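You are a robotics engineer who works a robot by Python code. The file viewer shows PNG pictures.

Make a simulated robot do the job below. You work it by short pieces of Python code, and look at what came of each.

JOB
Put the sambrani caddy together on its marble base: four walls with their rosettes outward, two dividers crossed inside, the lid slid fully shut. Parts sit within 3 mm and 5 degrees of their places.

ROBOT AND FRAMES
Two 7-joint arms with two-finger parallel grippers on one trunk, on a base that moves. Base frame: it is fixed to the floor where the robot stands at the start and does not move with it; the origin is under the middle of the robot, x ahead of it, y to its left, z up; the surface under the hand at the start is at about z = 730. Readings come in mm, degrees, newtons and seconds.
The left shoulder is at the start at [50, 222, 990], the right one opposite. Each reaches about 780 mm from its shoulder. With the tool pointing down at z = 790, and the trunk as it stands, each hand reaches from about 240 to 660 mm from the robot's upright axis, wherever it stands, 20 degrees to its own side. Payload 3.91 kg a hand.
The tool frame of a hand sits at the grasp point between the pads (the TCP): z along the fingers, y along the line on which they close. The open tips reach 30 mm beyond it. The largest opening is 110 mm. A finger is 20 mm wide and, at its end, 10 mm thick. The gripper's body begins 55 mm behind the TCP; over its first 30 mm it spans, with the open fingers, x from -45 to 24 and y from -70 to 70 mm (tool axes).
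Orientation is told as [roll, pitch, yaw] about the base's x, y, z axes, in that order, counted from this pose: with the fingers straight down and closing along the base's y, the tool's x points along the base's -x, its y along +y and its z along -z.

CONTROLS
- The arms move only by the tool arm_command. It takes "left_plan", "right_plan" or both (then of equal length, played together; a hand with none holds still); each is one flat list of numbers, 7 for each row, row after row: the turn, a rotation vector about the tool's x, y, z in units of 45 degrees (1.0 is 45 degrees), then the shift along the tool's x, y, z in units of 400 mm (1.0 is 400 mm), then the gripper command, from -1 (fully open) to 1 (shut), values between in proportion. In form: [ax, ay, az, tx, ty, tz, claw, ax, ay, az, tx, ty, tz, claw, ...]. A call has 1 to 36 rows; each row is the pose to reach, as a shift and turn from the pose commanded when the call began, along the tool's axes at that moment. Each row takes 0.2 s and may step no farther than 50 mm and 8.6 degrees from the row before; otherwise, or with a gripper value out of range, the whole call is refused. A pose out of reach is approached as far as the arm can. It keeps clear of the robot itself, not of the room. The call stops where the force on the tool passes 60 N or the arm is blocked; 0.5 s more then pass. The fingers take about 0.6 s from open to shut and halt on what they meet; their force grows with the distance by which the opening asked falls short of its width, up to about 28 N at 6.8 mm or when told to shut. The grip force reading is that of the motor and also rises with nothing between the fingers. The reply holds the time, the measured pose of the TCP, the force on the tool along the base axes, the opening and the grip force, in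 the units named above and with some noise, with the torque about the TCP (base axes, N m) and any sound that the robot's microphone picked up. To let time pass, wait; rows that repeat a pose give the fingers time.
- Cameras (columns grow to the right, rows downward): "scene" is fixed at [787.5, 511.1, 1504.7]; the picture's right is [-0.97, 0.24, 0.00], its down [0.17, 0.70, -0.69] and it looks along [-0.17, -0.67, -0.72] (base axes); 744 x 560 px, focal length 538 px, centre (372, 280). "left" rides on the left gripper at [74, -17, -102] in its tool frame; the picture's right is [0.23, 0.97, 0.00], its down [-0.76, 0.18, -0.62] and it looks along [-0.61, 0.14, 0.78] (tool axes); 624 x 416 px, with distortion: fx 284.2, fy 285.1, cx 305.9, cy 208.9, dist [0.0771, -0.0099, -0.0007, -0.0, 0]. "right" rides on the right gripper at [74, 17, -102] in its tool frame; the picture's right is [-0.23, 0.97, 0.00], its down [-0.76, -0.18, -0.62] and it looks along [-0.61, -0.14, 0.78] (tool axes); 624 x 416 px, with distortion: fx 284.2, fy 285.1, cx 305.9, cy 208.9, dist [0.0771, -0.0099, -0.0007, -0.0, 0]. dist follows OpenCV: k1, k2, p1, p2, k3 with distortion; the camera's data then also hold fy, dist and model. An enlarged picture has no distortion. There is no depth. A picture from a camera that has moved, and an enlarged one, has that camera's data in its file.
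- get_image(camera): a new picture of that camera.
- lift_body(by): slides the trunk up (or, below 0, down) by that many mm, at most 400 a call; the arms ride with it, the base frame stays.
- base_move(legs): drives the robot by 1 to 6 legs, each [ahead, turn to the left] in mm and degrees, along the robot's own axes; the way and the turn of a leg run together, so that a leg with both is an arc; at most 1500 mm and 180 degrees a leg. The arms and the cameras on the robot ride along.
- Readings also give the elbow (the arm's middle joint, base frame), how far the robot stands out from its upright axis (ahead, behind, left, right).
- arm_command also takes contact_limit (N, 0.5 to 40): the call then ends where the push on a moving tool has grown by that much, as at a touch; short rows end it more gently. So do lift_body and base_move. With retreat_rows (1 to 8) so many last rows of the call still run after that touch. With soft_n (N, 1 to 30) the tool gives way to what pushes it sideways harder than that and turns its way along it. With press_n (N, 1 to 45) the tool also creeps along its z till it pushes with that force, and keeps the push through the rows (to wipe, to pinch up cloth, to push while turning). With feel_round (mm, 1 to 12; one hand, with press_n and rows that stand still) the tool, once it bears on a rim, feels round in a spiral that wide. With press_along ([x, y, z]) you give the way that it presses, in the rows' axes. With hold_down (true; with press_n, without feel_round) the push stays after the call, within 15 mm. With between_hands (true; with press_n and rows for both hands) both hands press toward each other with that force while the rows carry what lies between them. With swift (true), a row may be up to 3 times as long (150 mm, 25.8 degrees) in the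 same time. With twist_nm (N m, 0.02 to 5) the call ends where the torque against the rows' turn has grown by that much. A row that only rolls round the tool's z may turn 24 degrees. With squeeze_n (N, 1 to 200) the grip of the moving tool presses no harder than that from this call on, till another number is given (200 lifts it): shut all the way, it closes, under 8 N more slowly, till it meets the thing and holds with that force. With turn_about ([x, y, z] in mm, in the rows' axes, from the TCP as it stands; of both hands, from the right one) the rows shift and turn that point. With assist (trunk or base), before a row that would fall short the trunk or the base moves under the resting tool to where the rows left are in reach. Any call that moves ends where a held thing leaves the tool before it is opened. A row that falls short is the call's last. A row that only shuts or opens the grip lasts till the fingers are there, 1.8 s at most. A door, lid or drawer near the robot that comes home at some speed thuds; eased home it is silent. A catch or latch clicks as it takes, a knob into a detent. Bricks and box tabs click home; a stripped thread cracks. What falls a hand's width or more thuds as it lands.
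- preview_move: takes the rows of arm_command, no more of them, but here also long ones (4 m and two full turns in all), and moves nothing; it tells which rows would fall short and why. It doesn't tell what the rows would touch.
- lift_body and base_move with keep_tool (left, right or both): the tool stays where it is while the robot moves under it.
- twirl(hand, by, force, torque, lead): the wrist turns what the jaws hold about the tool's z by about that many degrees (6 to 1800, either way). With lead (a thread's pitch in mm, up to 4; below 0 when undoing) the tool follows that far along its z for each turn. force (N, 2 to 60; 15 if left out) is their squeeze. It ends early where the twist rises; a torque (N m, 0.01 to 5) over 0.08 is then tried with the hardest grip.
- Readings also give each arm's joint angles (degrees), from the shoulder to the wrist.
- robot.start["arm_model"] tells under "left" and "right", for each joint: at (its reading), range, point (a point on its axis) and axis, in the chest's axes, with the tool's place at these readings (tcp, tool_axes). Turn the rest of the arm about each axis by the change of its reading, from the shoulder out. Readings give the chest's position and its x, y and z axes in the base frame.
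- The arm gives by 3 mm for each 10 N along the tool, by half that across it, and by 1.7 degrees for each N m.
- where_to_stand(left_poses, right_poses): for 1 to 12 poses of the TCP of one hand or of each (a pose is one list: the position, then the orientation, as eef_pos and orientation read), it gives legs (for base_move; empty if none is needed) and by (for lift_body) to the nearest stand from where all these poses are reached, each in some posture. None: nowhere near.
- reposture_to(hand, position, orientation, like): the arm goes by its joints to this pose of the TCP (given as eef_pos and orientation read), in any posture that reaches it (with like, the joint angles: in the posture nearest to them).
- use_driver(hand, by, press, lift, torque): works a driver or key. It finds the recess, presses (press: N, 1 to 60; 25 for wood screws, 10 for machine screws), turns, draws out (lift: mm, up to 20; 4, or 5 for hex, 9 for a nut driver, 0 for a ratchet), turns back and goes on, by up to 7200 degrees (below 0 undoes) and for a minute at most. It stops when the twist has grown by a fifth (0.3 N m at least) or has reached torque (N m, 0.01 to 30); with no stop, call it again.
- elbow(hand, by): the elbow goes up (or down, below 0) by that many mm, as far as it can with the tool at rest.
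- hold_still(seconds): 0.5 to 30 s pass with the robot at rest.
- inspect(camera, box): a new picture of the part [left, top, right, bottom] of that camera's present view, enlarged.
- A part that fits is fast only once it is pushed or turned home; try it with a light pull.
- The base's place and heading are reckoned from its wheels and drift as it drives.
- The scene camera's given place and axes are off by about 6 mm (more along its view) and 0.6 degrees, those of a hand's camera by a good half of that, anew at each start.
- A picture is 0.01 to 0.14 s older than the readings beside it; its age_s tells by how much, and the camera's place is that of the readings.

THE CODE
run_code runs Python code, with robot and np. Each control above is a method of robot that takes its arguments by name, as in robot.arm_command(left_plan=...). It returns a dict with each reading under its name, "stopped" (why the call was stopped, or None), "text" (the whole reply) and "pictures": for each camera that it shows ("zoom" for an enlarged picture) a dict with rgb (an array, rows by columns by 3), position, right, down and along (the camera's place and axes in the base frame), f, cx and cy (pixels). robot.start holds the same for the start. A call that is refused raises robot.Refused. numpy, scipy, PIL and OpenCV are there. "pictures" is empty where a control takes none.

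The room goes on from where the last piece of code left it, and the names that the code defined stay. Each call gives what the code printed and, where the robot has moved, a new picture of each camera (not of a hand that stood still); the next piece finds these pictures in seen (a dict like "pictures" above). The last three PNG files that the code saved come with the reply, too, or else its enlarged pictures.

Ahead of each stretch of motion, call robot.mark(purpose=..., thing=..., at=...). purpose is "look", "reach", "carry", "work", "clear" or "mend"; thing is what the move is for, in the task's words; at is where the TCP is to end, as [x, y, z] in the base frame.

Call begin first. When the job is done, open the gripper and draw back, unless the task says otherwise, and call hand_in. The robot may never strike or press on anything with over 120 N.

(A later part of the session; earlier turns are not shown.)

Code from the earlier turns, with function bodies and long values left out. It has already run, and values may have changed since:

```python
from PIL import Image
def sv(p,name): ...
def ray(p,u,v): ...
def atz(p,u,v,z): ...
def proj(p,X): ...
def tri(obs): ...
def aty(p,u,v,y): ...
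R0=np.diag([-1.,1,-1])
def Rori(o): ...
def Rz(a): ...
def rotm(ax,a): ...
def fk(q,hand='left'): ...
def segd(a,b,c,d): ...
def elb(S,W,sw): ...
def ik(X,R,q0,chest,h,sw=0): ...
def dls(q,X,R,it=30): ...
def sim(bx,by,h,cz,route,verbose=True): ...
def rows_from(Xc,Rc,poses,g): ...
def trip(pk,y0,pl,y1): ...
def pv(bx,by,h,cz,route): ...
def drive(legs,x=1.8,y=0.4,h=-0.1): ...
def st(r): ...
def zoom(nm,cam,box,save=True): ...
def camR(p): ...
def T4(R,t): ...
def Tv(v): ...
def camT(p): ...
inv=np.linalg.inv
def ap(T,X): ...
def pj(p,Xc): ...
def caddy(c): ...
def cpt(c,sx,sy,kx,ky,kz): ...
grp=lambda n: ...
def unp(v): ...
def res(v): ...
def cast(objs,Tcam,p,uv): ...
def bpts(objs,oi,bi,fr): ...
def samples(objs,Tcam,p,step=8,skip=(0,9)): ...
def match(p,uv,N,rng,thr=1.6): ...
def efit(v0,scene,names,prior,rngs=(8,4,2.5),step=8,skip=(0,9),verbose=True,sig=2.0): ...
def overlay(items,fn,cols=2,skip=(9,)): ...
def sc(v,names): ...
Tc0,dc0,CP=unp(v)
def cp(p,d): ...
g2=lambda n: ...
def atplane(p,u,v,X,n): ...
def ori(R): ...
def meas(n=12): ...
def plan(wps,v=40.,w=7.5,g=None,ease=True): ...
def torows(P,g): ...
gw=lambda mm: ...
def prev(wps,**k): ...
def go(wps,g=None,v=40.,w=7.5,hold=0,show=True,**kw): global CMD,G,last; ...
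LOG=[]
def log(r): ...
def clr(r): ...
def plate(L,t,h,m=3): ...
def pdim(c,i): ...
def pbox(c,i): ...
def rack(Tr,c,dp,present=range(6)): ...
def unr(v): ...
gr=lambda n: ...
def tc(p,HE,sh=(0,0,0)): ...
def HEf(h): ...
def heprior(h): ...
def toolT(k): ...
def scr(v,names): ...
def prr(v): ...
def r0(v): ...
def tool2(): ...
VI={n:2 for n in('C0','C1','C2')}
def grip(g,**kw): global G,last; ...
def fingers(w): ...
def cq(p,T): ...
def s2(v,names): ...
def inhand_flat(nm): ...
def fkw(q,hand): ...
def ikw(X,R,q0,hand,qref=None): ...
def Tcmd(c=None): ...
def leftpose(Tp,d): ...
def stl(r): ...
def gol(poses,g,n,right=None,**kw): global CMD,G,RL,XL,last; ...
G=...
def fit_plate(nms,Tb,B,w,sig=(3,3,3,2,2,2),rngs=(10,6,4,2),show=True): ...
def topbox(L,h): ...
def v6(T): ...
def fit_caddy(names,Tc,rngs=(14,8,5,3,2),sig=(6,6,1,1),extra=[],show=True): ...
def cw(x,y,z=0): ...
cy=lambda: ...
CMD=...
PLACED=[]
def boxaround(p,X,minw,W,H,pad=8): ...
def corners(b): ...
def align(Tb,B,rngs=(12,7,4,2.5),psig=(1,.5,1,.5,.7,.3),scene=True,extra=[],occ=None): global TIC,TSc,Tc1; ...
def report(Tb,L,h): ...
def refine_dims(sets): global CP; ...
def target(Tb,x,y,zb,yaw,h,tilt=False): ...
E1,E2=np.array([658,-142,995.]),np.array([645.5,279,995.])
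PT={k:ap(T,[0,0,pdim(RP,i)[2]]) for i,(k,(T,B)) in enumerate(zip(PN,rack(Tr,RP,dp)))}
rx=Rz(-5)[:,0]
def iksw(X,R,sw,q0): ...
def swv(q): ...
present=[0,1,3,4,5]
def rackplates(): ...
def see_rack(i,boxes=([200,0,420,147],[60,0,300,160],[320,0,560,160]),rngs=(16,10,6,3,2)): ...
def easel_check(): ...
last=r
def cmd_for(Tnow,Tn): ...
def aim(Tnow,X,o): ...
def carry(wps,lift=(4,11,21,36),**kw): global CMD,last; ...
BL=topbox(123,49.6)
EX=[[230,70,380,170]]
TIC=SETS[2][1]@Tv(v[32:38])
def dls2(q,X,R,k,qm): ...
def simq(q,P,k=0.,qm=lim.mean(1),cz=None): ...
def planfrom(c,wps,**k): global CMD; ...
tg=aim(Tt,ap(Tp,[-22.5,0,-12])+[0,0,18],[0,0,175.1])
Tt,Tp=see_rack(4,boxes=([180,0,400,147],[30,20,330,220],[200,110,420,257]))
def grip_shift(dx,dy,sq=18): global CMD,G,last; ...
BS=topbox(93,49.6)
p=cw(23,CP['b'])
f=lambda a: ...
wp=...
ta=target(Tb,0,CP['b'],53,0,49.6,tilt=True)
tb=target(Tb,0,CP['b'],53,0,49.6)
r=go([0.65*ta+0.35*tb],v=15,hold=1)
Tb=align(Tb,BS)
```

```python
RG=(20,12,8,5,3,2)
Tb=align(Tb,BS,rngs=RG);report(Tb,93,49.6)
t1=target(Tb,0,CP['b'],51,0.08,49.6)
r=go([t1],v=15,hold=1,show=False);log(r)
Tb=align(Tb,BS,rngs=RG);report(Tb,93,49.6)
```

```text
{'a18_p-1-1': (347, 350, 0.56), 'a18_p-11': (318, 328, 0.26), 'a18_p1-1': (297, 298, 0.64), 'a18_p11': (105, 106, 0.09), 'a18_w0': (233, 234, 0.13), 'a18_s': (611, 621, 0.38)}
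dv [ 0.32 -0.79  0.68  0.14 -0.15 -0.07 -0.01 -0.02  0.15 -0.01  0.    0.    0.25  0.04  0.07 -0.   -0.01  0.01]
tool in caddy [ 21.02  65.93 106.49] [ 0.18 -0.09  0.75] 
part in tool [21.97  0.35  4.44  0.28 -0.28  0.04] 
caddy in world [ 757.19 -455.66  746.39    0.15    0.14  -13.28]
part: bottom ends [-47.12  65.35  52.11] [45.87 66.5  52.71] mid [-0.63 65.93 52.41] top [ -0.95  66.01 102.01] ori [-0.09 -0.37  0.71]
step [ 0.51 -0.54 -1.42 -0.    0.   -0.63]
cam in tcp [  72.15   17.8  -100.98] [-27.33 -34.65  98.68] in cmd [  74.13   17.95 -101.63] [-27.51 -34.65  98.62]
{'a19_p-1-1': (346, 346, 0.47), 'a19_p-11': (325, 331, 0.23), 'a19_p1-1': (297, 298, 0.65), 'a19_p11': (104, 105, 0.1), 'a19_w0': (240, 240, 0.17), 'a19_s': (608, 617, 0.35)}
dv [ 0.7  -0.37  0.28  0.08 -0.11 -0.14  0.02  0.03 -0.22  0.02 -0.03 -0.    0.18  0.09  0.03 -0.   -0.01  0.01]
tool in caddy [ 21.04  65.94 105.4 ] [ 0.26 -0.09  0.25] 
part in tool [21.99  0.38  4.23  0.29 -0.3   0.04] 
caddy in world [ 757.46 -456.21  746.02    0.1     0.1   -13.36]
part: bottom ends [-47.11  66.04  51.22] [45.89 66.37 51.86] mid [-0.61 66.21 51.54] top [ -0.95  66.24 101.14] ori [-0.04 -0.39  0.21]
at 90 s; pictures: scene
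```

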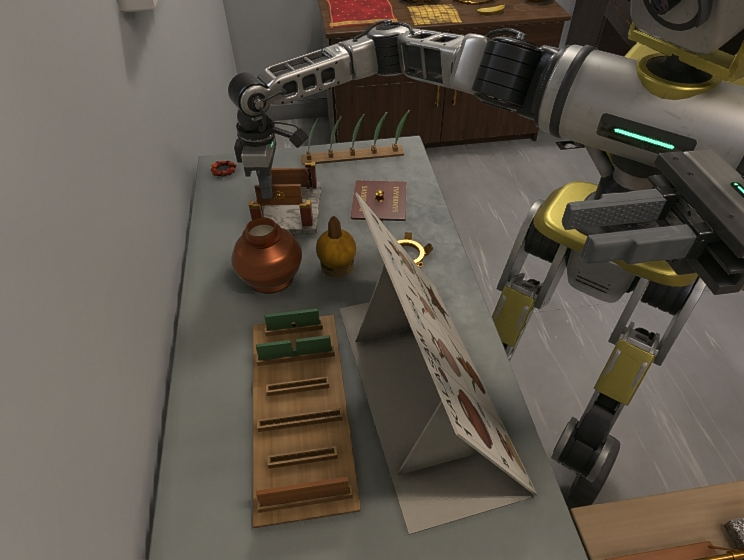

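```python
t1=target(Tb,-0.1,CP['b'],50.8,0.05,49.6);t2=target(Tb,-0.1,CP['b'],42,0.05,49.6)
def insert(t1,t2,lim_=3.5,n=5):
    global CMD,last
    P=np.array([t1]+[t1+(t2-t1)*a for a in np.linspace(0,1,n+1)[1:]**1.3])
    r=robot.arm_command(right_plan=torows(P,G),contact_limit=lim_);last=r
    if r['stopped']:
        o=np.array(r['right_orientation']);o[2]+=360*round((P[-1,5]-o[2])/360);CMD=np.r_[r['right_eef_pos'],o]
    else: CMD=P[-1].copy()
    st(r);log(r);return r
r=insert(t1,t2)
Tb=align(Tb,BS,rngs=RG,psig=(1,.5,1,.5,1.5,.3));report(Tb,93,49.6)
```

```text
step [ 0.38 -0.61 -0.74 -0.    0.   -0.16]
step [ 0.35 -0.59 -9.54 -0.    0.   -0.16]
stop: None
   t 91.2
   right_eef_pos [793.2, -397.1, 843.0]
   right_orientation [0.3, 0.0, -13.4]
   right_ft_force [-0.8, 0.6, 0.0]
   right_moment [0.04, 0.0, 0.02]
   right_gripper_width 5.1
   right_grip_force 16.9
   right_joint angles [118.5, 114.7, -121.2, 88.7, -101.1, 84.6, -148.4]
   right_elbow [516.5, -470.2, 1061.5]
   chest position [220.7, -63.5, 1124.2]
   robot x, y, heading [226.1, -61.7, 40.7]
cam in tcp [  72.3    16.62 -102.01] [-27.52 -34.54  98.88] in cmd [  73.95   17.91 -103.18] [-27.61 -34.67  98.92]
{'a20_p-1-1': (287, 292, 0.35), 'a20_p-11': (320, 327, 0.25), 'a20_p1-1': (296, 301, 0.52), 'a20_p11': (86, 86, 0.1), 'a20_w0': (235, 236, 0.12), 'a20_s': (589, 599, 0.33)}
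dv [ 0.5  -0.95  0.64  0.12 -0.11 -0.01 -0.02 -0.07  0.24 -0.08 -0.   -0.08  0.15  0.05 -0.02 -0.   -0.01  0.01]
tool in caddy [21.96 65.18 96.55] [ 0.24 -0.12 -0.24] 
part in tool [21.97  0.3   4.47  0.22 -0.31 -0.04] 
caddy in world [ 757.55 -455.64  746.35    0.14    0.1   -13.23]
part: bottom ends [-46.13  65.77  42.09] [46.86 65.44 42.79] mid [ 0.37 65.6  42.44] top [-0.01 65.59 92.04] ori [ 0.02 -0.43 -0.2 ]
at 91 s; pictures: scene, right
```

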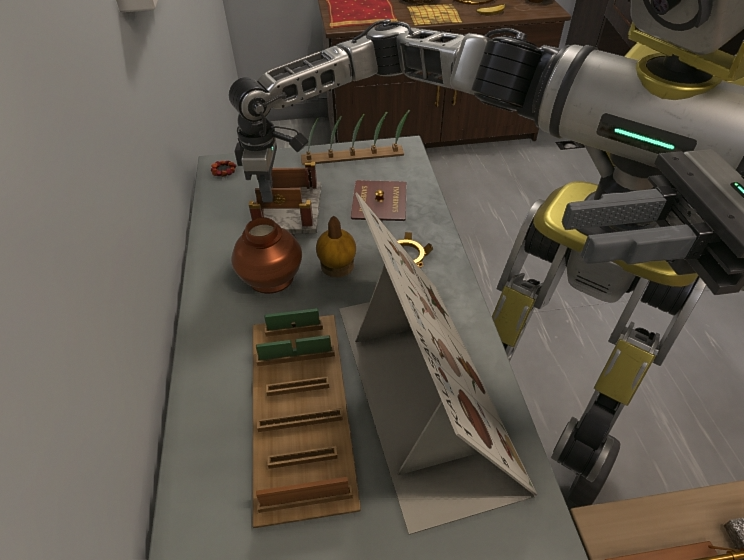

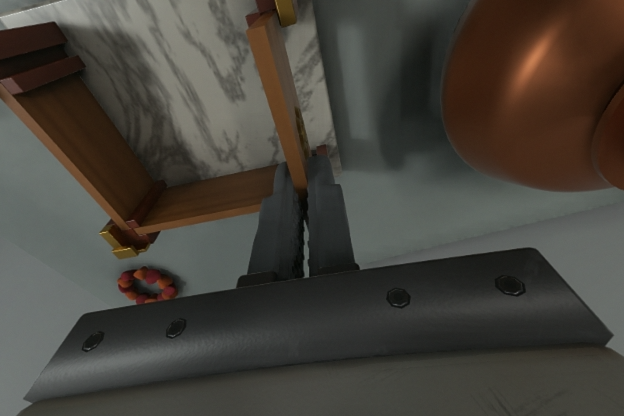

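```python
t2=target(Tb,0.1,CP['b'],-0.6,-0.1,49.6)
r=go([t2],v=5,contact_limit=5);log(r)
Tb=align(Tb,BS,rngs=RG,psig=(1,.5,1,.5,1.5,.3));report(Tb,93,49.6)
if ap(TIC@Tb,[0,0,49.6])[2]<2:
    robot.mark(purpose='clear',thing='second short wall',at=[793,-397,850])
    r=grip(gw(24));log(r);PLACED.append((T4(np.eye(3),[0,CP['b'],0]),plate(93,6,49.6,5)))
ch=np.array(r['chest position']);CA=np.array(r['chest axes'])
for off,tilt in [(-23,0),(-25,-5),(-26,-8),(-28,-12),(-40,0),(-40,-5),(20,-15),(20,-22)]:
    o=[]
    for sw in (40,55,70):
        q,pts=iksw(PT['W4']+rx*off+[0,0,8],Rori([0,tilt,355]),sw,np.array([80,30,-100,50,-80,70,-100.]))
        o.append('--' if q is None else 'sw%d: clr %d/%d J4 %d'%(sw,segd(pts[1],pts[3],E1,E2),segd(pts[3],pts[5],E1,E2),q[3]))
    print(off,tilt,o)
```

```text
step [ -0.39   0.35 -43.04   0.    -0.     0.1 ]
stopped in row 10 (right hand): the force on the tool changed by as much as was asked; the commanded pose now lies on the row's line, as far along as the tool got
stop: stopped in row 10 (right hand): the force on the tool changed by as much as was asked; the commanded pose now lies on the row's line, as far along as the tool got
   t 94.0
   right_eef_pos [793.1, -397.8, 801.4]
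   right_orientation [0.3, 0.0, -13.4]
   right_ft_force [-0.3, 0.2, 0.3]
   right_moment [0.01, 0.0, 0.03]
   right_gripper_width 5.1
   right_grip_force 17.1
   right_joint angles [119.8, 113.3, -130.4, 85.6, -100.3, 76.6, -148.5]
   right_elbow [518.2, -467.1, 1061.9]
   chest position [220.7, -63.6, 1124.1]
   robot x, y, heading [226.2, -61.7, 40.7]
   cmd [ 793.1 -397.8  801.4    0.3    0.   346.6] 10
cam in tcp [  73.2    18.25 -100.91] [-27.47 -34.58  98.93] in cmd [  73.2    18.25 -100.91] [-27.47 -34.58  98.93]
{'a21_p-1-1': (96, 96, 0.11), 'a21_p-11': (372, 391, 0.35), 'a21_p1-1': (186, 190, 0.52), 'a21_p11': (20, 20, 0.2), 'a21_w0': (299, 300, 0.18), 'a21_s': (465, 483, 0.3)}
dv [ 0.3  -0.72  0.29  0.14 -0.05 -0.01 -0.06 -0.07  0.51  0.03  0.38  0.03 -0.    0.14  0.14  0.    0.   -0.  ]
tool in caddy [21.75 65.45 54.76] [ 0.2  -0.06 -0.27] 
part in tool [21.91  0.23  4.98  0.24  0.08 -0.01] 
caddy in world [ 757.43 -455.93  745.95    0.15    0.04  -13.23]
part: bottom ends [-46.67  65.97   0.17] [46.32 65.55  0.14] mid [-0.17 65.76  0.16] top [-0.16 65.8  49.76] ori [-0.04  0.02 -0.26]
stop: None
   t 94.3
   right_eef_pos [793.1, -397.8, 801.3]
   right_orientation [0.3, 0.1, -13.4]
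   right_ft_force [0.0, -0.7, 0.3]
   right_moment [0.01, -0.03, 0.03]
   right_gripper_width 24.5
   right_grip_force 0.2
   right_joint angles [119.8, 113.3, -130.4, 85.6, -100.3, 76.6, -148.5]
   right_elbow [518.2, -467.1, 1061.9]
   chest position [220.8, -63.6, 1124.1]
   robot x, y, heading [226.1, -61.7, 40.7]
cam in tcp [  73.38   18.25 -100.88] [-27.55 -34.64  98.92] in cmd [  73.2    18.25 -100.91] [-27.46 -34.57  98.93]
-23 0 ['sw40: clr 93/63 J4 23', 'sw55: clr 85/60 J4 23', 'sw70: clr 76/55 J4 23']
-25 -5 ['sw40: clr 111/72 J4 34', 'sw55: clr 98/68 J4 34', 'sw70: clr 82/62 J4 34']
-26 -8 ['sw40: clr 119/72 J4 39', 'sw55: clr 103/69 J4 39', 'sw70: clr 84/62 J4 39']
-28 -12 ['sw40: clr 126/68 J4 44', 'sw55: clr 108/66 J4 44', 'sw70: clr 87/60 J4 44']
-40 0 ['sw40: clr 111/72 J4 34', 'sw55: clr 97/69 J4 34', 'sw70: clr 82/62 J4 34']
-40 -5 ['sw40: clr 122/72 J4 41', 'sw55: clr 106/70 J4 41', 'sw70: clr 86/63 J4 41']
20 -15 ['sw40: clr 94/61 J4 26', 'sw55: clr 85/58 J4 26', 'sw70: clr 74/52 J4 26']
20 -22 ['sw40: clr 108/63 J4 36', 'sw55: clr 93/60 J4 36', 'sw70: clr 77/53 J4 36']
at 94 s; pictures: scene, right
```

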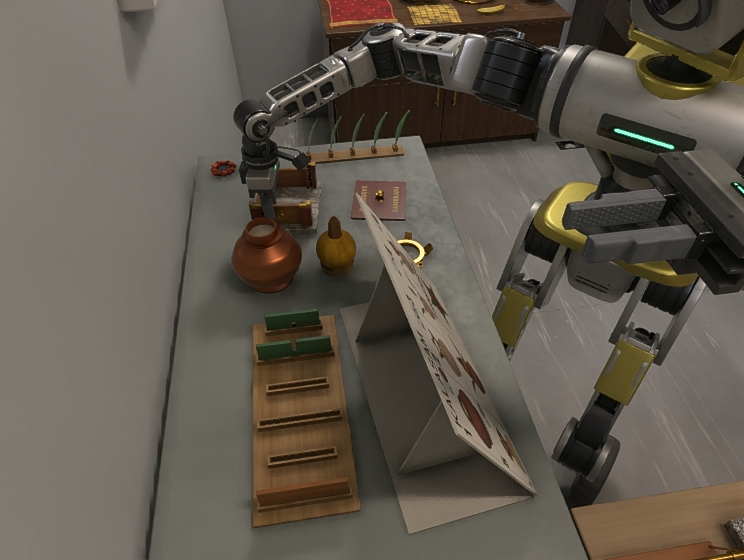

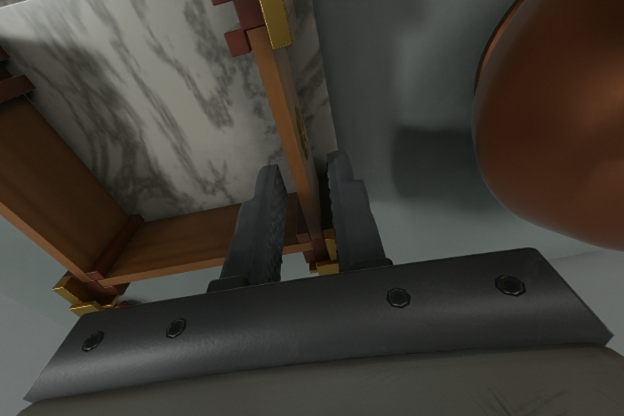

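```python
CMD[:3]=toolT(-1)[:3,3];CMD[3:]=[0.32,0.13,346.75]
g4=PT['W4']-rx*26+[0,0,9];print(g4)
wp=[[CMD[0],CMD[1],850,0,0,346.8],[800,-370,905,0,0,347.5],[812,-270,922,0,0,349],[815,-60,922,0,-1,353],[g4[0]+3,g4[1],890,0,-6,355]]
qq,o=simq(last['right_joint angles'],plan(wp+[[*g4,0,-6,355]]),.012);print(qq,o.T.round(),sep='\n');print(prev(wp+[[*g4,0,-6,355]]))
robot.mark(purpose='reach',thing='second long wall',at=[float(x) for x in g4])
r=go(wp,g=gw(26));log(r);clr(r);print(swv(r['right_joint angles']))
print(simq(r['right_joint angles'],plan([[*g4,0,-6,355]]),.012))
Tt,Tp=see_rack(5,boxes=([200,0,420,147],[190,80,420,233],[0,40,220,260]))
```

```text
[790.04 209.1  797.42]
[  80.25   10.14 -104.16   36.97  -89.11   71.09 -105.66]
[[ 89.  93.  96.  97.  95.  93.  91.  88.  86.  84.  83.  82.  81.  80.  80.  79.  79.  78.  78.  78.  78.  78.]
 [282. 284. 284. 273. 253. 232. 212. 196. 183. 173. 168. 164. 162. 159. 157. 149. 142. 137. 119.  94.  71.  58.]]
every row is in reach
stop: None
   t 98.6
   right_eef_pos [792.8, 210.1, 889.5]
   right_orientation [-0.3, -5.7, -5.3]
   right_ft_force [0.2, -0.3, -0.5]
   right_moment [-0.04, 0.01, 0.02]
   right_gripper_width 27.1
   right_grip_force 0.0
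   right_joint angles [93.9, 12.9, -113.1, 44.8, -77.0, 76.2, -103.8]
   right_elbow [659.9, -45.7, 1134.8]
   chest position [220.8, -63.7, 1124.2]
   robot x, y, heading [226.1, -61.7, 40.7]
   cmd [793.04 209.1  890.     0.    -6.   355.  ] 19
cam in tcp [  71.87   16.9  -102.23] [-27.44 -34.48  98.72] in cmd [  71.62   18.83 -102.05] [-26.88 -34.64  98.92]
easel clearance (axis): upper 141 fore 130
67.85320648031285
(array([  83.1 ,    9.12, -113.79,   36.9 ,  -79.87,   68.  , -106.  ]), array([[ 67.89, 119.31],
       [ 67.84,  97.95],
       [ 67.91,  75.91],
       [ 68.13,  64.35]]))
{'k22_0': (105, 107, 0.23), 'k22_1': (90, 90, 0.14), 'k22_2': (172, 175, 0.15)}
dv [-0.08 -1.04 -1.31 -0.06 -0.03  0.05]
panel top in tool [-12.09   0.41 104.28] tool [793.65 209.   890.99] [-0.2  -5.7  -5.35]
at 99 s; pictures: scene, right, left, ov.png
```

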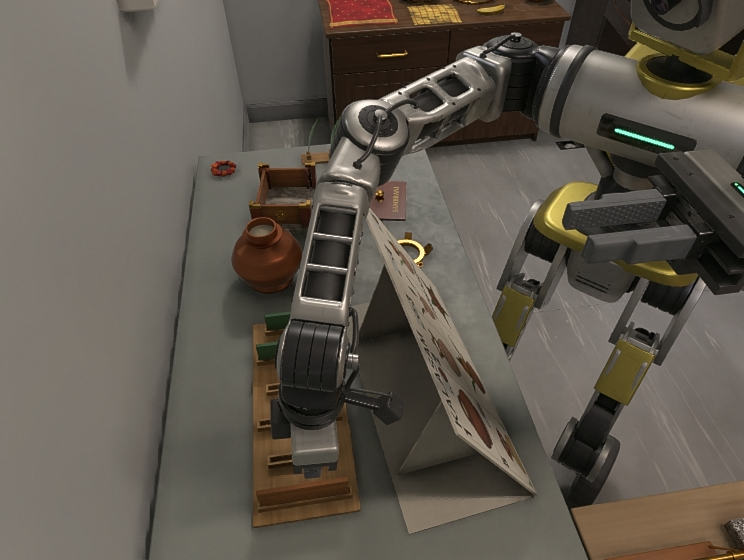

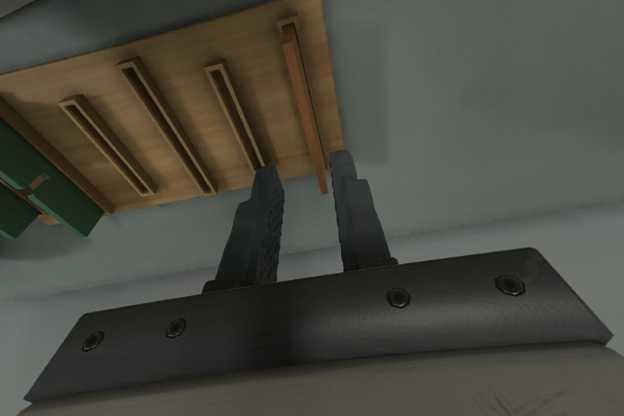

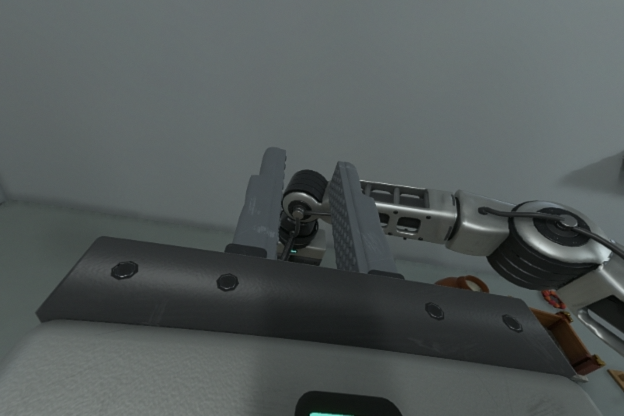

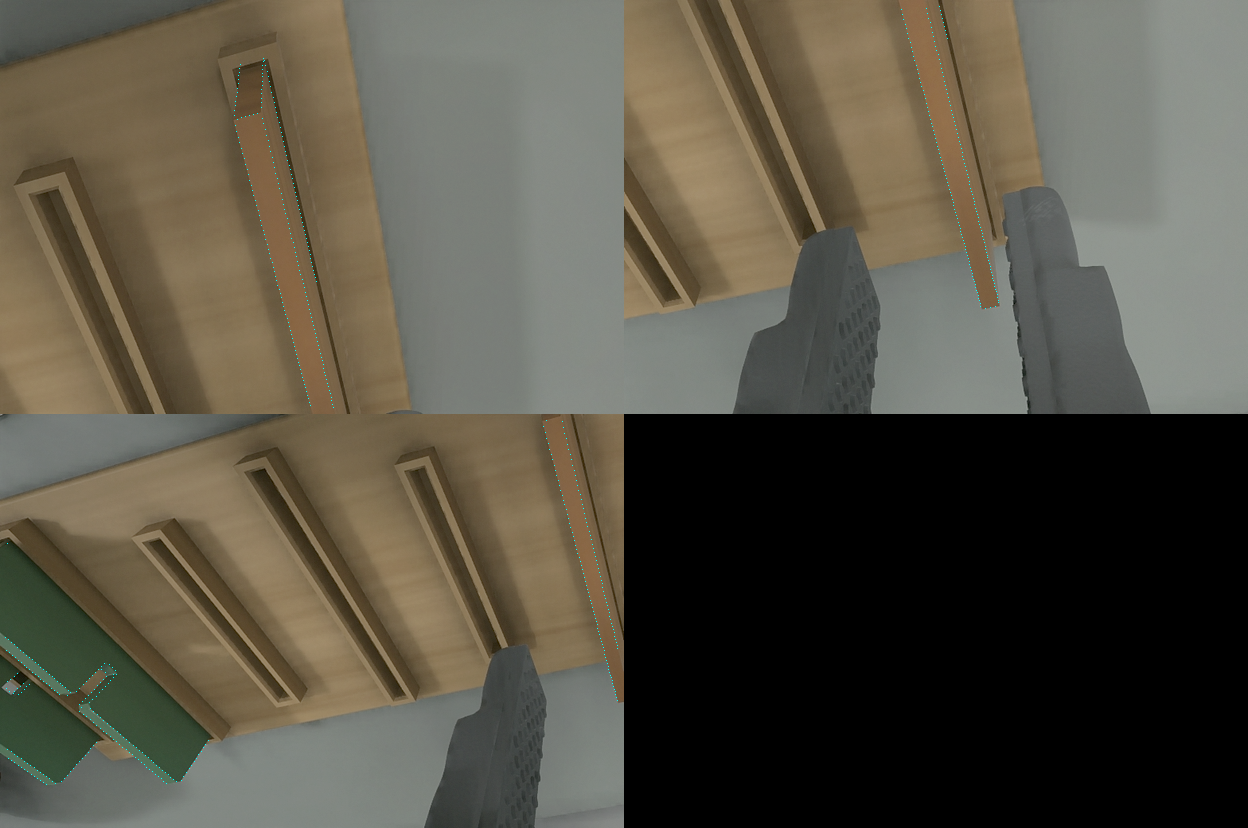

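```python
r=robot.elbow(hand='right',by=32);last=r;log(r);print(swv(r['right_joint angles']))
Tt,Tp=see_rack(5,boxes=([200,0,420,147],[190,80,420,233],[0,40,220,260]))
tg=aim(Tt,ap(Tp,[-26,0,-12])+[0,0,21],[0.1,-6,355.15]);print(tg)
r=go([tg],g=gw(18),v=25);log(r);clr(r);print(swv(r['right_joint angles']))
Tt,Tp=see_rack(5,boxes=([200,40,420,187],[190,130,420,283],[0,120,220,320]))
easel_check();zoom('fa','left',[330,130,624,326])
```

```text
cam in tcp [  72.09   16.47 -101.81] [-27.49 -34.4   98.79] in cmd [  72.32   18.47 -101.82] [-27.2  -34.58  98.91]
46.064320903223425
{'k23_0': (106, 107, 0.2), 'k23_1': (88, 88, 0.13), 'k23_2': (169, 172, 0.16)}
dv [-0.26 -0.96 -1.39 -0.07 -0.03  0.08]
panel top in tool [-11.79  -0.22 104.58] tool [793.62 209.32 891.24] [-0.04 -5.89 -5.3 ]
[789.47 208.96 796.18   0.1   -6.   355.15]
stop: None
   t 101.2
   right_eef_pos [789.1, 207.8, 795.8]
   right_orientation [-0.1, -5.9, -4.8]
   right_ft_force [0.5, -0.6, -0.8]
   right_moment [0.01, 0.0, 0.0]
   right_gripper_width 18.0
   right_grip_force 0.0
   right_joint angles [86.3, 7.6, -124.9, 37.4, -68.8, 64.6, -107.1]
   right_elbow [641.7, -26.8, 1094.2]
   chest position [221.8, -64.0, 1122.8]
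   robot x, y, heading [226.1, -61.7, 40.7]
   cmd [789.47 208.96 796.18   0.1   -6.   355.15] 6
cam in tcp [  72.82   20.45 -102.97] [-27.3  -34.54  98.69] in cmd [  72.97   19.55 -102.67] [-27.09 -34.61  98.59]
easel clearance (axis): upper 97 fore 69
56.925743740543254
{'k24_0': (62, 63, 0.09), 'k24_1': (61, 61, 0.1), 'k24_2': (18, 18, 0.06)}
dv [-0.55 -1.25 -0.36  0.01  0.01  0.02]
panel top in tool [-24.92   0.88  10.83] tool [790.07 208.14 796.67] [-0.13 -5.83 -4.82]
easel shift px [[-4.900000095367432, 3.9000000953674316], [0.800000011920929, 1.0], [0.0, 0.0], [0.30000001192092896, 0.0], [0.0, -0.0], [14.100000381469727, 15.5], [0.800000011920929, 23.0], [-0.30000001192092896, 0.6000000238418579]]
at 101 s; pictures: scene, right, left, ov.png, fa.png
```

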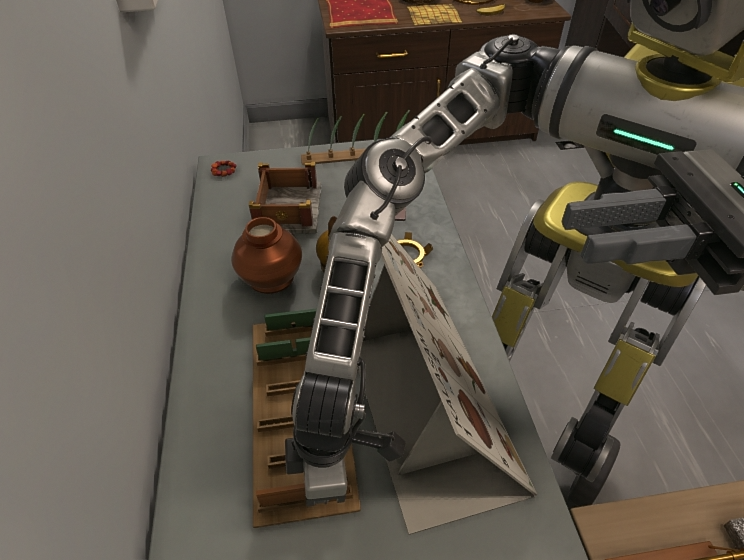

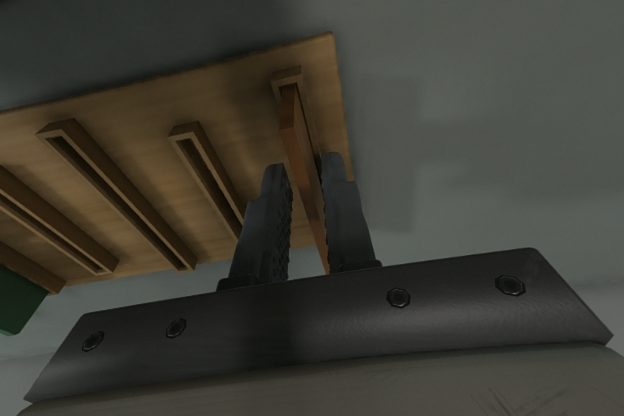

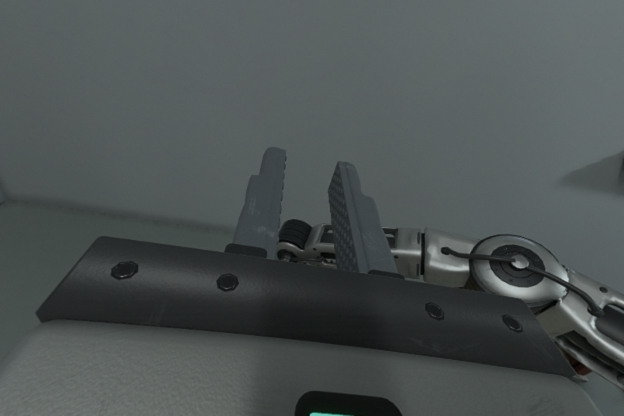

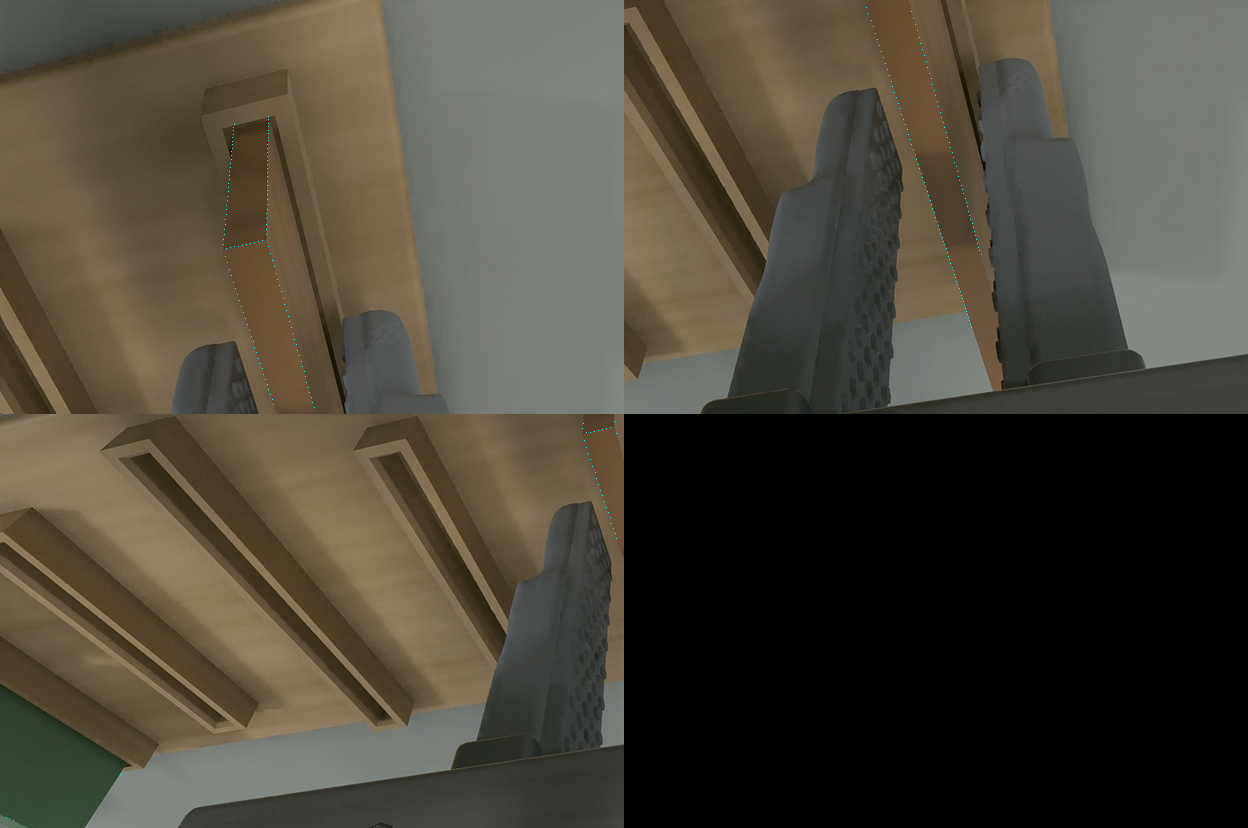

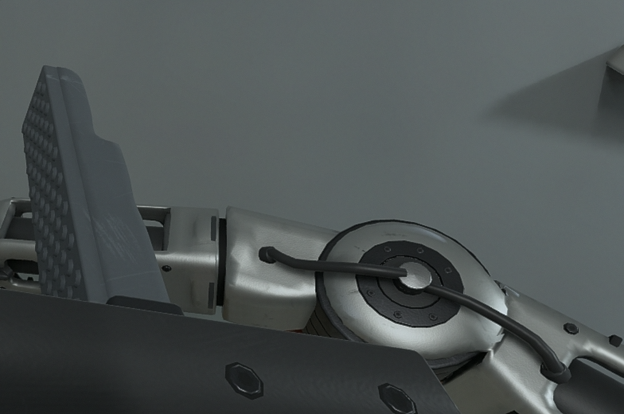

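```python
Tc1=T4(Rz(-13.24),[757.2,-456.4,745.9])
Tb0=inv(Tt)@Tp@T4(R0,[0,0,0]);b=v6(Tb0);print(b);Tb0=Tv([b[0],0.27,b[2],0.22,b[4],0])
p=cw(-CP['a'],25.9)
wp=[[803,165,895,0.1,-6,348],[815,-80,945,0.1,-6,308],[775,-280,945,0.1,-6,275],[p[0]+2,p[1]+6,908,0.2,-6,256.8],[p[0],p[1],870,0.2,-6,256.8]]
t=prev([CMD+[0,0,36,0,0,0]]+wp+[[p[0],p[1],802,0.2,-6,256.8]]);print(t)
qq,o=simq(last['right_joint angles'],plan([CMD+[0,0,36,0,0,0]]+wp),.012);print(qq,o.T.round(),sep='\n')
if 'every row' in t and grip_shift(0,0.6):
    robot.mark(purpose='carry',thing='second long wall',at=[p[0],p[1],804])
    r=carry(wp);present.remove(5)
    if not r['stopped']:
        Tb=align(Tb0,BL,rngs=RG,extra=EX);report(Tb,123,49.6)
        Image.open('ov.png').resize((1400,1050)).save('ovs.png')
```

```text
[-24.92   0.88  10.83  -0.     5.83   0.19]
every row is in reach
[ 121.93  131.32 -111.88  107.9  -113.95  102.08  -58.17]
[[ 57.  58.  58.  58.  59.  60.  61.  63.  66.  69.  74.  80.  88.  97. 105. 111. 114. 115. 114. 111. 108.]
 [ 83. 108. 136. 158. 171. 181. 188. 192. 193. 190. 187. 186. 188. 194. 205. 221. 238. 257. 275. 276. 272.]]
grip 4.9 17.3 [0.3, 0.6, -0.4]
stop: None
   t 108.2
   right_eef_pos [713.3, -419.9, 869.6]
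   right_orientation [0.1, -6.4, -103.1]
   right_ft_force [0.3, -0.2, 0.5]
   right_moment [0.02, -0.02, 0.01]
   right_gripper_width 4.9
   right_grip_force 17.5
   right_joint angles [101.5, 126.7, -106.5, 107.8, -104.0, 88.8, -53.7]
   right_elbow [445.1, -495.2, 1089.0]
   chest position [222.0, -64.4, 1122.8]
   robot x, y, heading [226.1, -61.7, 40.7]
cam in tcp [  75.69   17.41 -101.74] [-27.36 -34.41  98.79] in cmd [  76.04   17.2  -100.74] [-27.68 -34.74  98.6 ]
easel clearance (axis): upper 290 fore 272
swivel 91.08809481463524
{'a25_p-1-1': (16, 16, 0.11), 'a25_p-11': (366, 376, 0.24), 'a25_p1-1': (279, 286, 0.65), 'a25_p11': (122, 134, 0.59), 'a25_w0': (303, 305, 0.24), 'a25_w1': (182, 182, 0.11), 'a25_s': (503, 513, 0.36)}
dv [-0.05  0.52 -0.56 -0.05 -0.   -0.08  0.29  0.12 -1.65  0.08 -0.77 -0.08  0.37  0.14  0.03  0.   -0.02 -0.  ]
tool in caddy [-50.32  26.44 123.92] [  0.18  -6.32 -89.8 ] 
part in tool [-24.79   0.4    9.16   0.29   5.06  -0.08] 
caddy in world [ 756.56 -456.34  745.3     0.01    0.04  -13.33]
part: bottom ends [-50.21  61.18  66.6 ] [-49.59 -61.79  69.32] mid [-49.9   -0.3   67.96] top [-49.8    0.8  117.55] ori [ -0.12  -1.27 -89.71]
at 108 s; pictures: scene, right, left, ovs.png
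```

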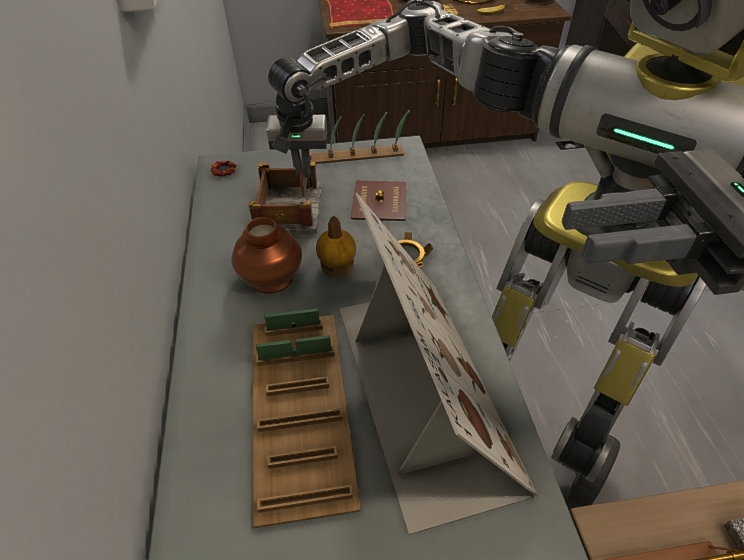

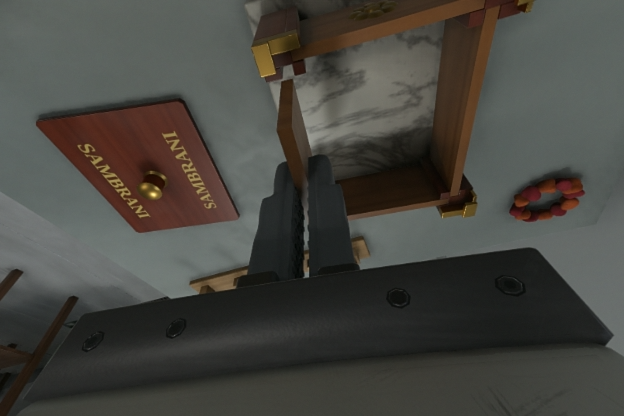

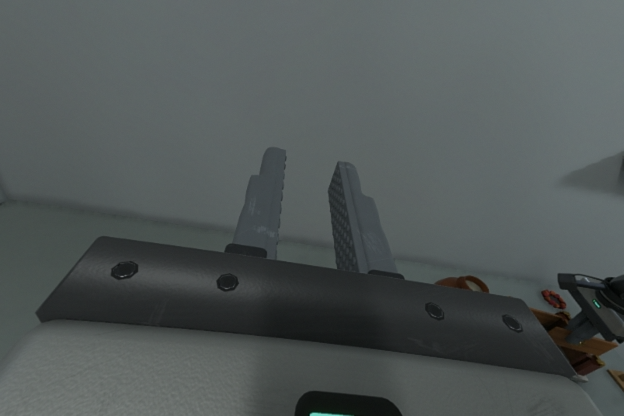

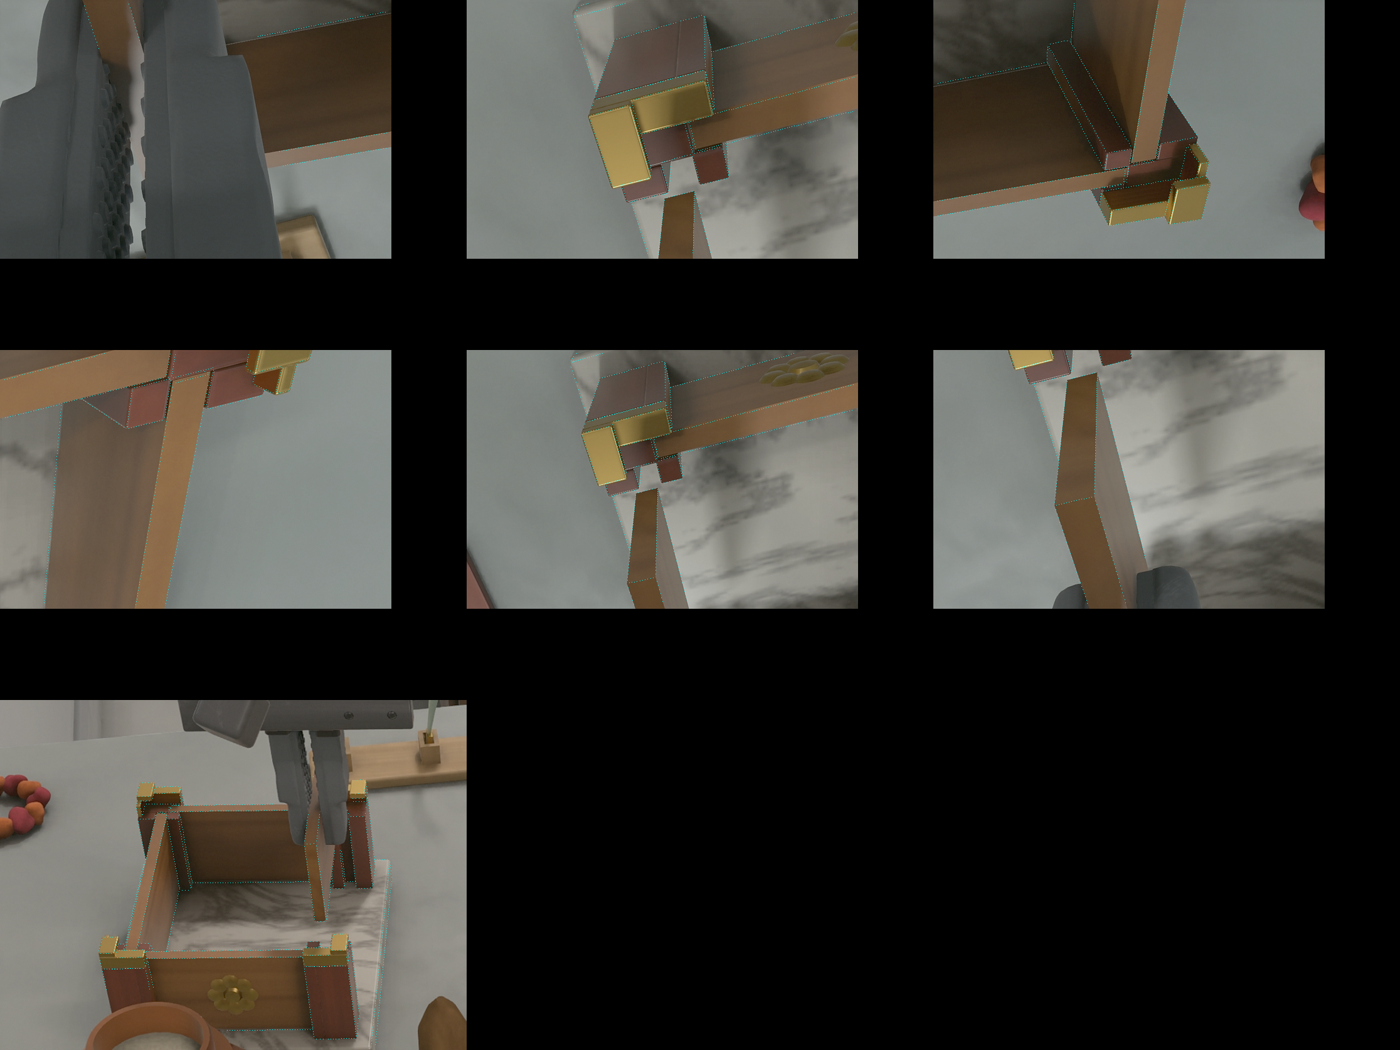

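```python
zoom('lid3','right',[25,85,250,240],False);VI['lid3']=len(LOG)-1;TIC_lid3=TIC.copy()
ta=target(Tb,-CP['a'],0,53,-90,49.6,tilt=True);tb=target(Tb,-CP['a'],0,53,-90,49.6)
r=go([0.8*ta+0.2*tb],v=15,hold=1,show=False);log(r)
Tb=align(Tb,BL,rngs=RG,extra=EX);report(Tb,123,49.6)
```

```text
step [ -1.11  -0.62 -14.39   0.12   1.27  -0.3 ]
step [ -0.71   0.57 -14.96  -0.     0.    -0.29]
cam in tcp [  74.07   18.73 -101.35] [-27.42 -34.54  98.85] in cmd [  74.03   18.14 -101.93] [-27.44 -34.7   98.59]
{'a26_p-1-1': (4, 4, 0.16), 'a26_p-11': (356, 366, 0.28), 'a26_p1-1': (250, 256, 0.71), 'a26_p11': (144, 148, 0.43), 'a26_w0': (306, 313, 0.19), 'a26_w1': (219, 230, 0.16), 'a26_s': (489, 497, 0.31)}
dv [ 0.57 -0.27  0.38 -0.12 -0.01 -0.09 -0.02 -0.01  0.04 -0.   -0.02 -0.    0.26  0.12  0.01  0.   -0.01 -0.01]
tool in caddy [-51.86  25.66 109.6 ] [  0.25  -5.08 -90.03] 
part in tool [-24.81   0.39   9.19   0.29   5.04  -0.09] 
caddy in world [ 757.07 -456.99  746.23    0.02    0.11  -13.34]
part: bottom ends [-51.56  61.59  52.99] [-51.42 -61.41  53.09] mid [-51.49   0.09  53.04] top [-51.45   0.13 102.64] ori [ -0.05  -0.05 -89.94]
at 109 s; pictures: scene, right, left
```

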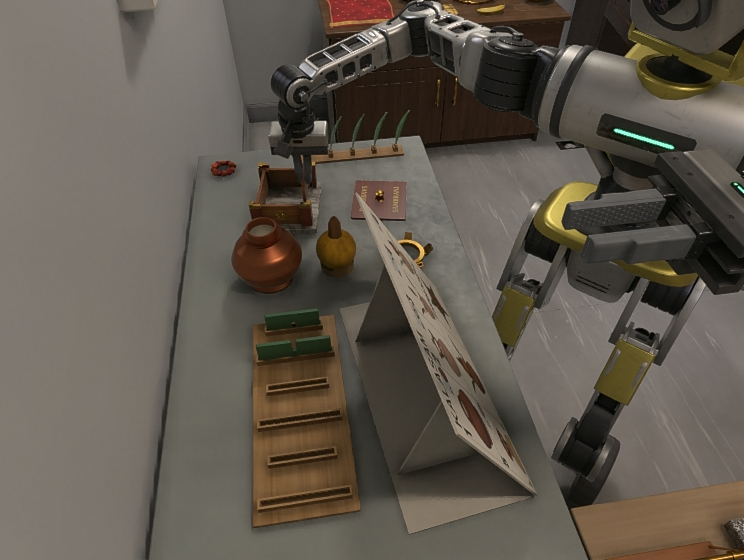

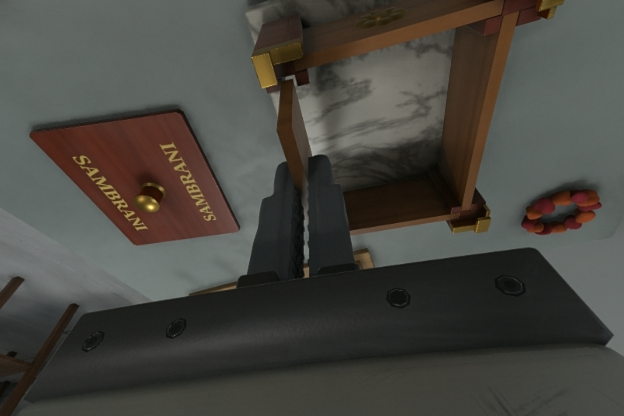

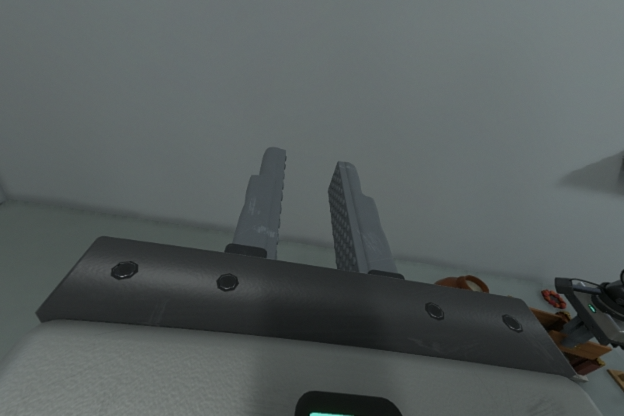

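```python
t1=target(Tb,-CP['a']-0.1,0,51.3,-90,49.6);t2=target(Tb,-CP['a']-0.1,0,42,-90,49.6)
r=insert(t1,t2)
Tb=align(Tb,BL,rngs=RG,extra=EX,psig=(1,.5,1,.5,1.5,.3));report(Tb,123,49.6)
T=TIC@Tb
if not r['stopped'] and max(ap(T,[61,0,49.6])[2],ap(T,[-61,0,49.6])[2])<45 and np.abs(r['right_moment']).max()<0.12:
    t2=target(Tb,-CP['a']-0.1,0,-0.5,-90,49.6)
    r=go([t2],v=5,contact_limit=5);log(r)
    Tb=align(Tb,BL,rngs=RG,extra=EX,psig=(1,.5,1,.5,1.5,.3));report(Tb,123,49.6)
```

```text
step [ 0.52 -0.21 -1.74 -0.    0.   -0.06]
step [  0.53  -0.2  -11.04  -0.     0.    -0.06]
stop: None
   t 110.7
   right_eef_pos [712.0, -420.4, 845.5]
   right_orientation [0.1, -5.1, -103.3]
   right_ft_force [0.5, 0.5, -0.5]
   right_moment [0.02, 0.04, 0.0]
   right_gripper_width 4.9
   right_grip_force 16.7
   right_joint angles [101.6, 126.6, -111.1, 106.2, -104.3, 83.6, -53.9]
   right_elbow [446.5, -495.4, 1083.0]
   chest position [222.1, -64.5, 1122.8]
   robot x, y, heading [226.1, -61.7, 40.7]
cam in tcp [  74.7    18.59 -100.91] [-27.47 -34.5   98.91] in cmd [  74.36   17.54 -101.7 ] [-27.51 -34.64  98.58]
{'a27_p-11': (354, 357, 0.32), 'a27_p1-1': (160, 166, 0.74), 'a27_p11': (177, 181, 0.42), 'a27_w0': (306, 314, 0.21), 'a27_w1': (240, 248, 0.2), 'a27_s': (484, 494, 0.28)}
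dv [ 0.61  0.21  0.55 -0.11 -0.05 -0.12 -0.04 -0.06  0.22 -0.03  0.13  0.04  0.21  0.07  0.19  0.   -0.01 -0.01]
tool in caddy [-51.23  25.6   98.37] [  0.27  -5.13 -90.02] 
part in tool [-24.83   0.33   9.41   0.27   5.17  -0.04] 
caddy in world [ 756.63 -456.88  746.39    0.06    0.1   -13.37]
part: bottom ends [-50.89  61.57  41.67] [-50.83 -61.43  41.57] mid [-50.86   0.07  41.62] top [-50.86   0.03  91.22] ori [  0.     0.05 -89.97]
step [ -0.07   0.05 -42.12  -0.     0.    -0.03]
stopped in row 10 (right hand): the force on the tool changed by as much as was asked; the commanded pose now lies on the row's line, as far along as the tool got
stop: stopped in row 10 (right hand): the force on the tool changed by as much as was asked; the commanded pose now lies on the row's line, as far along as the tool got
   t 113.7
   right_eef_pos [712.4, -419.7, 803.8]
   right_orientation [0.2, -5.4, -103.7]
   right_ft_force [-0.1, 1.6, 0.3]
   right_moment [0.0, 0.04, 0.06]
   right_gripper_width 4.9
   right_grip_force 17.4
   right_joint angles [102.8, 124.8, -119.5, 103.4, -106.6, 76.5, -52.5]
   right_elbow [456.2, -489.7, 1080.7]
   chest position [222.0, -64.5, 1122.3]
   robot x, y, heading [226.2, -61.7, 40.7]
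   cmd [ 712.4 -419.7  803.8    0.2   -5.4  256.3] 10
cam in tcp [  74.35   18.67 -101.89] [-27.39 -34.43  98.72] in cmd [  74.35   18.67 -101.89] [-27.39 -34.43  98.72]
{'a28_p-11': (358, 361, 0.21), 'a28_p1-1': (42, 42, 0.77), 'a28_p11': (266, 298, 0.38), 'a28_w0': (324, 327, 0.2), 'a28_w1': (436, 449, 0.32), 'a28_s': (339, 346, 0.28)}
dv [ 0.47  0.07 -0.13 -0.15 -0.16 -0.13 -0.08 -0.03  0.2   0.06 -0.26 -0.05  0.07  0.04  0.34  0.   -0.   -0.  ]
tool in caddy [-51.03  26.21  57.81] [  0.37  -5.5  -90.32] 
part in tool [-24.89   0.3    9.62   0.33   4.91  -0.09] 
caddy in world [ 756.83 -456.76  745.61    0.18    0.12  -13.38]
part: bottom ends [-50.55  61.5    0.4 ] [-51.01 -61.5    1.66] mid [-50.78   0.     1.03] top [-50.81   0.51  50.63] ori [  0.04  -0.59 -90.21]
at 114 s; pictures: scene, right, left
```

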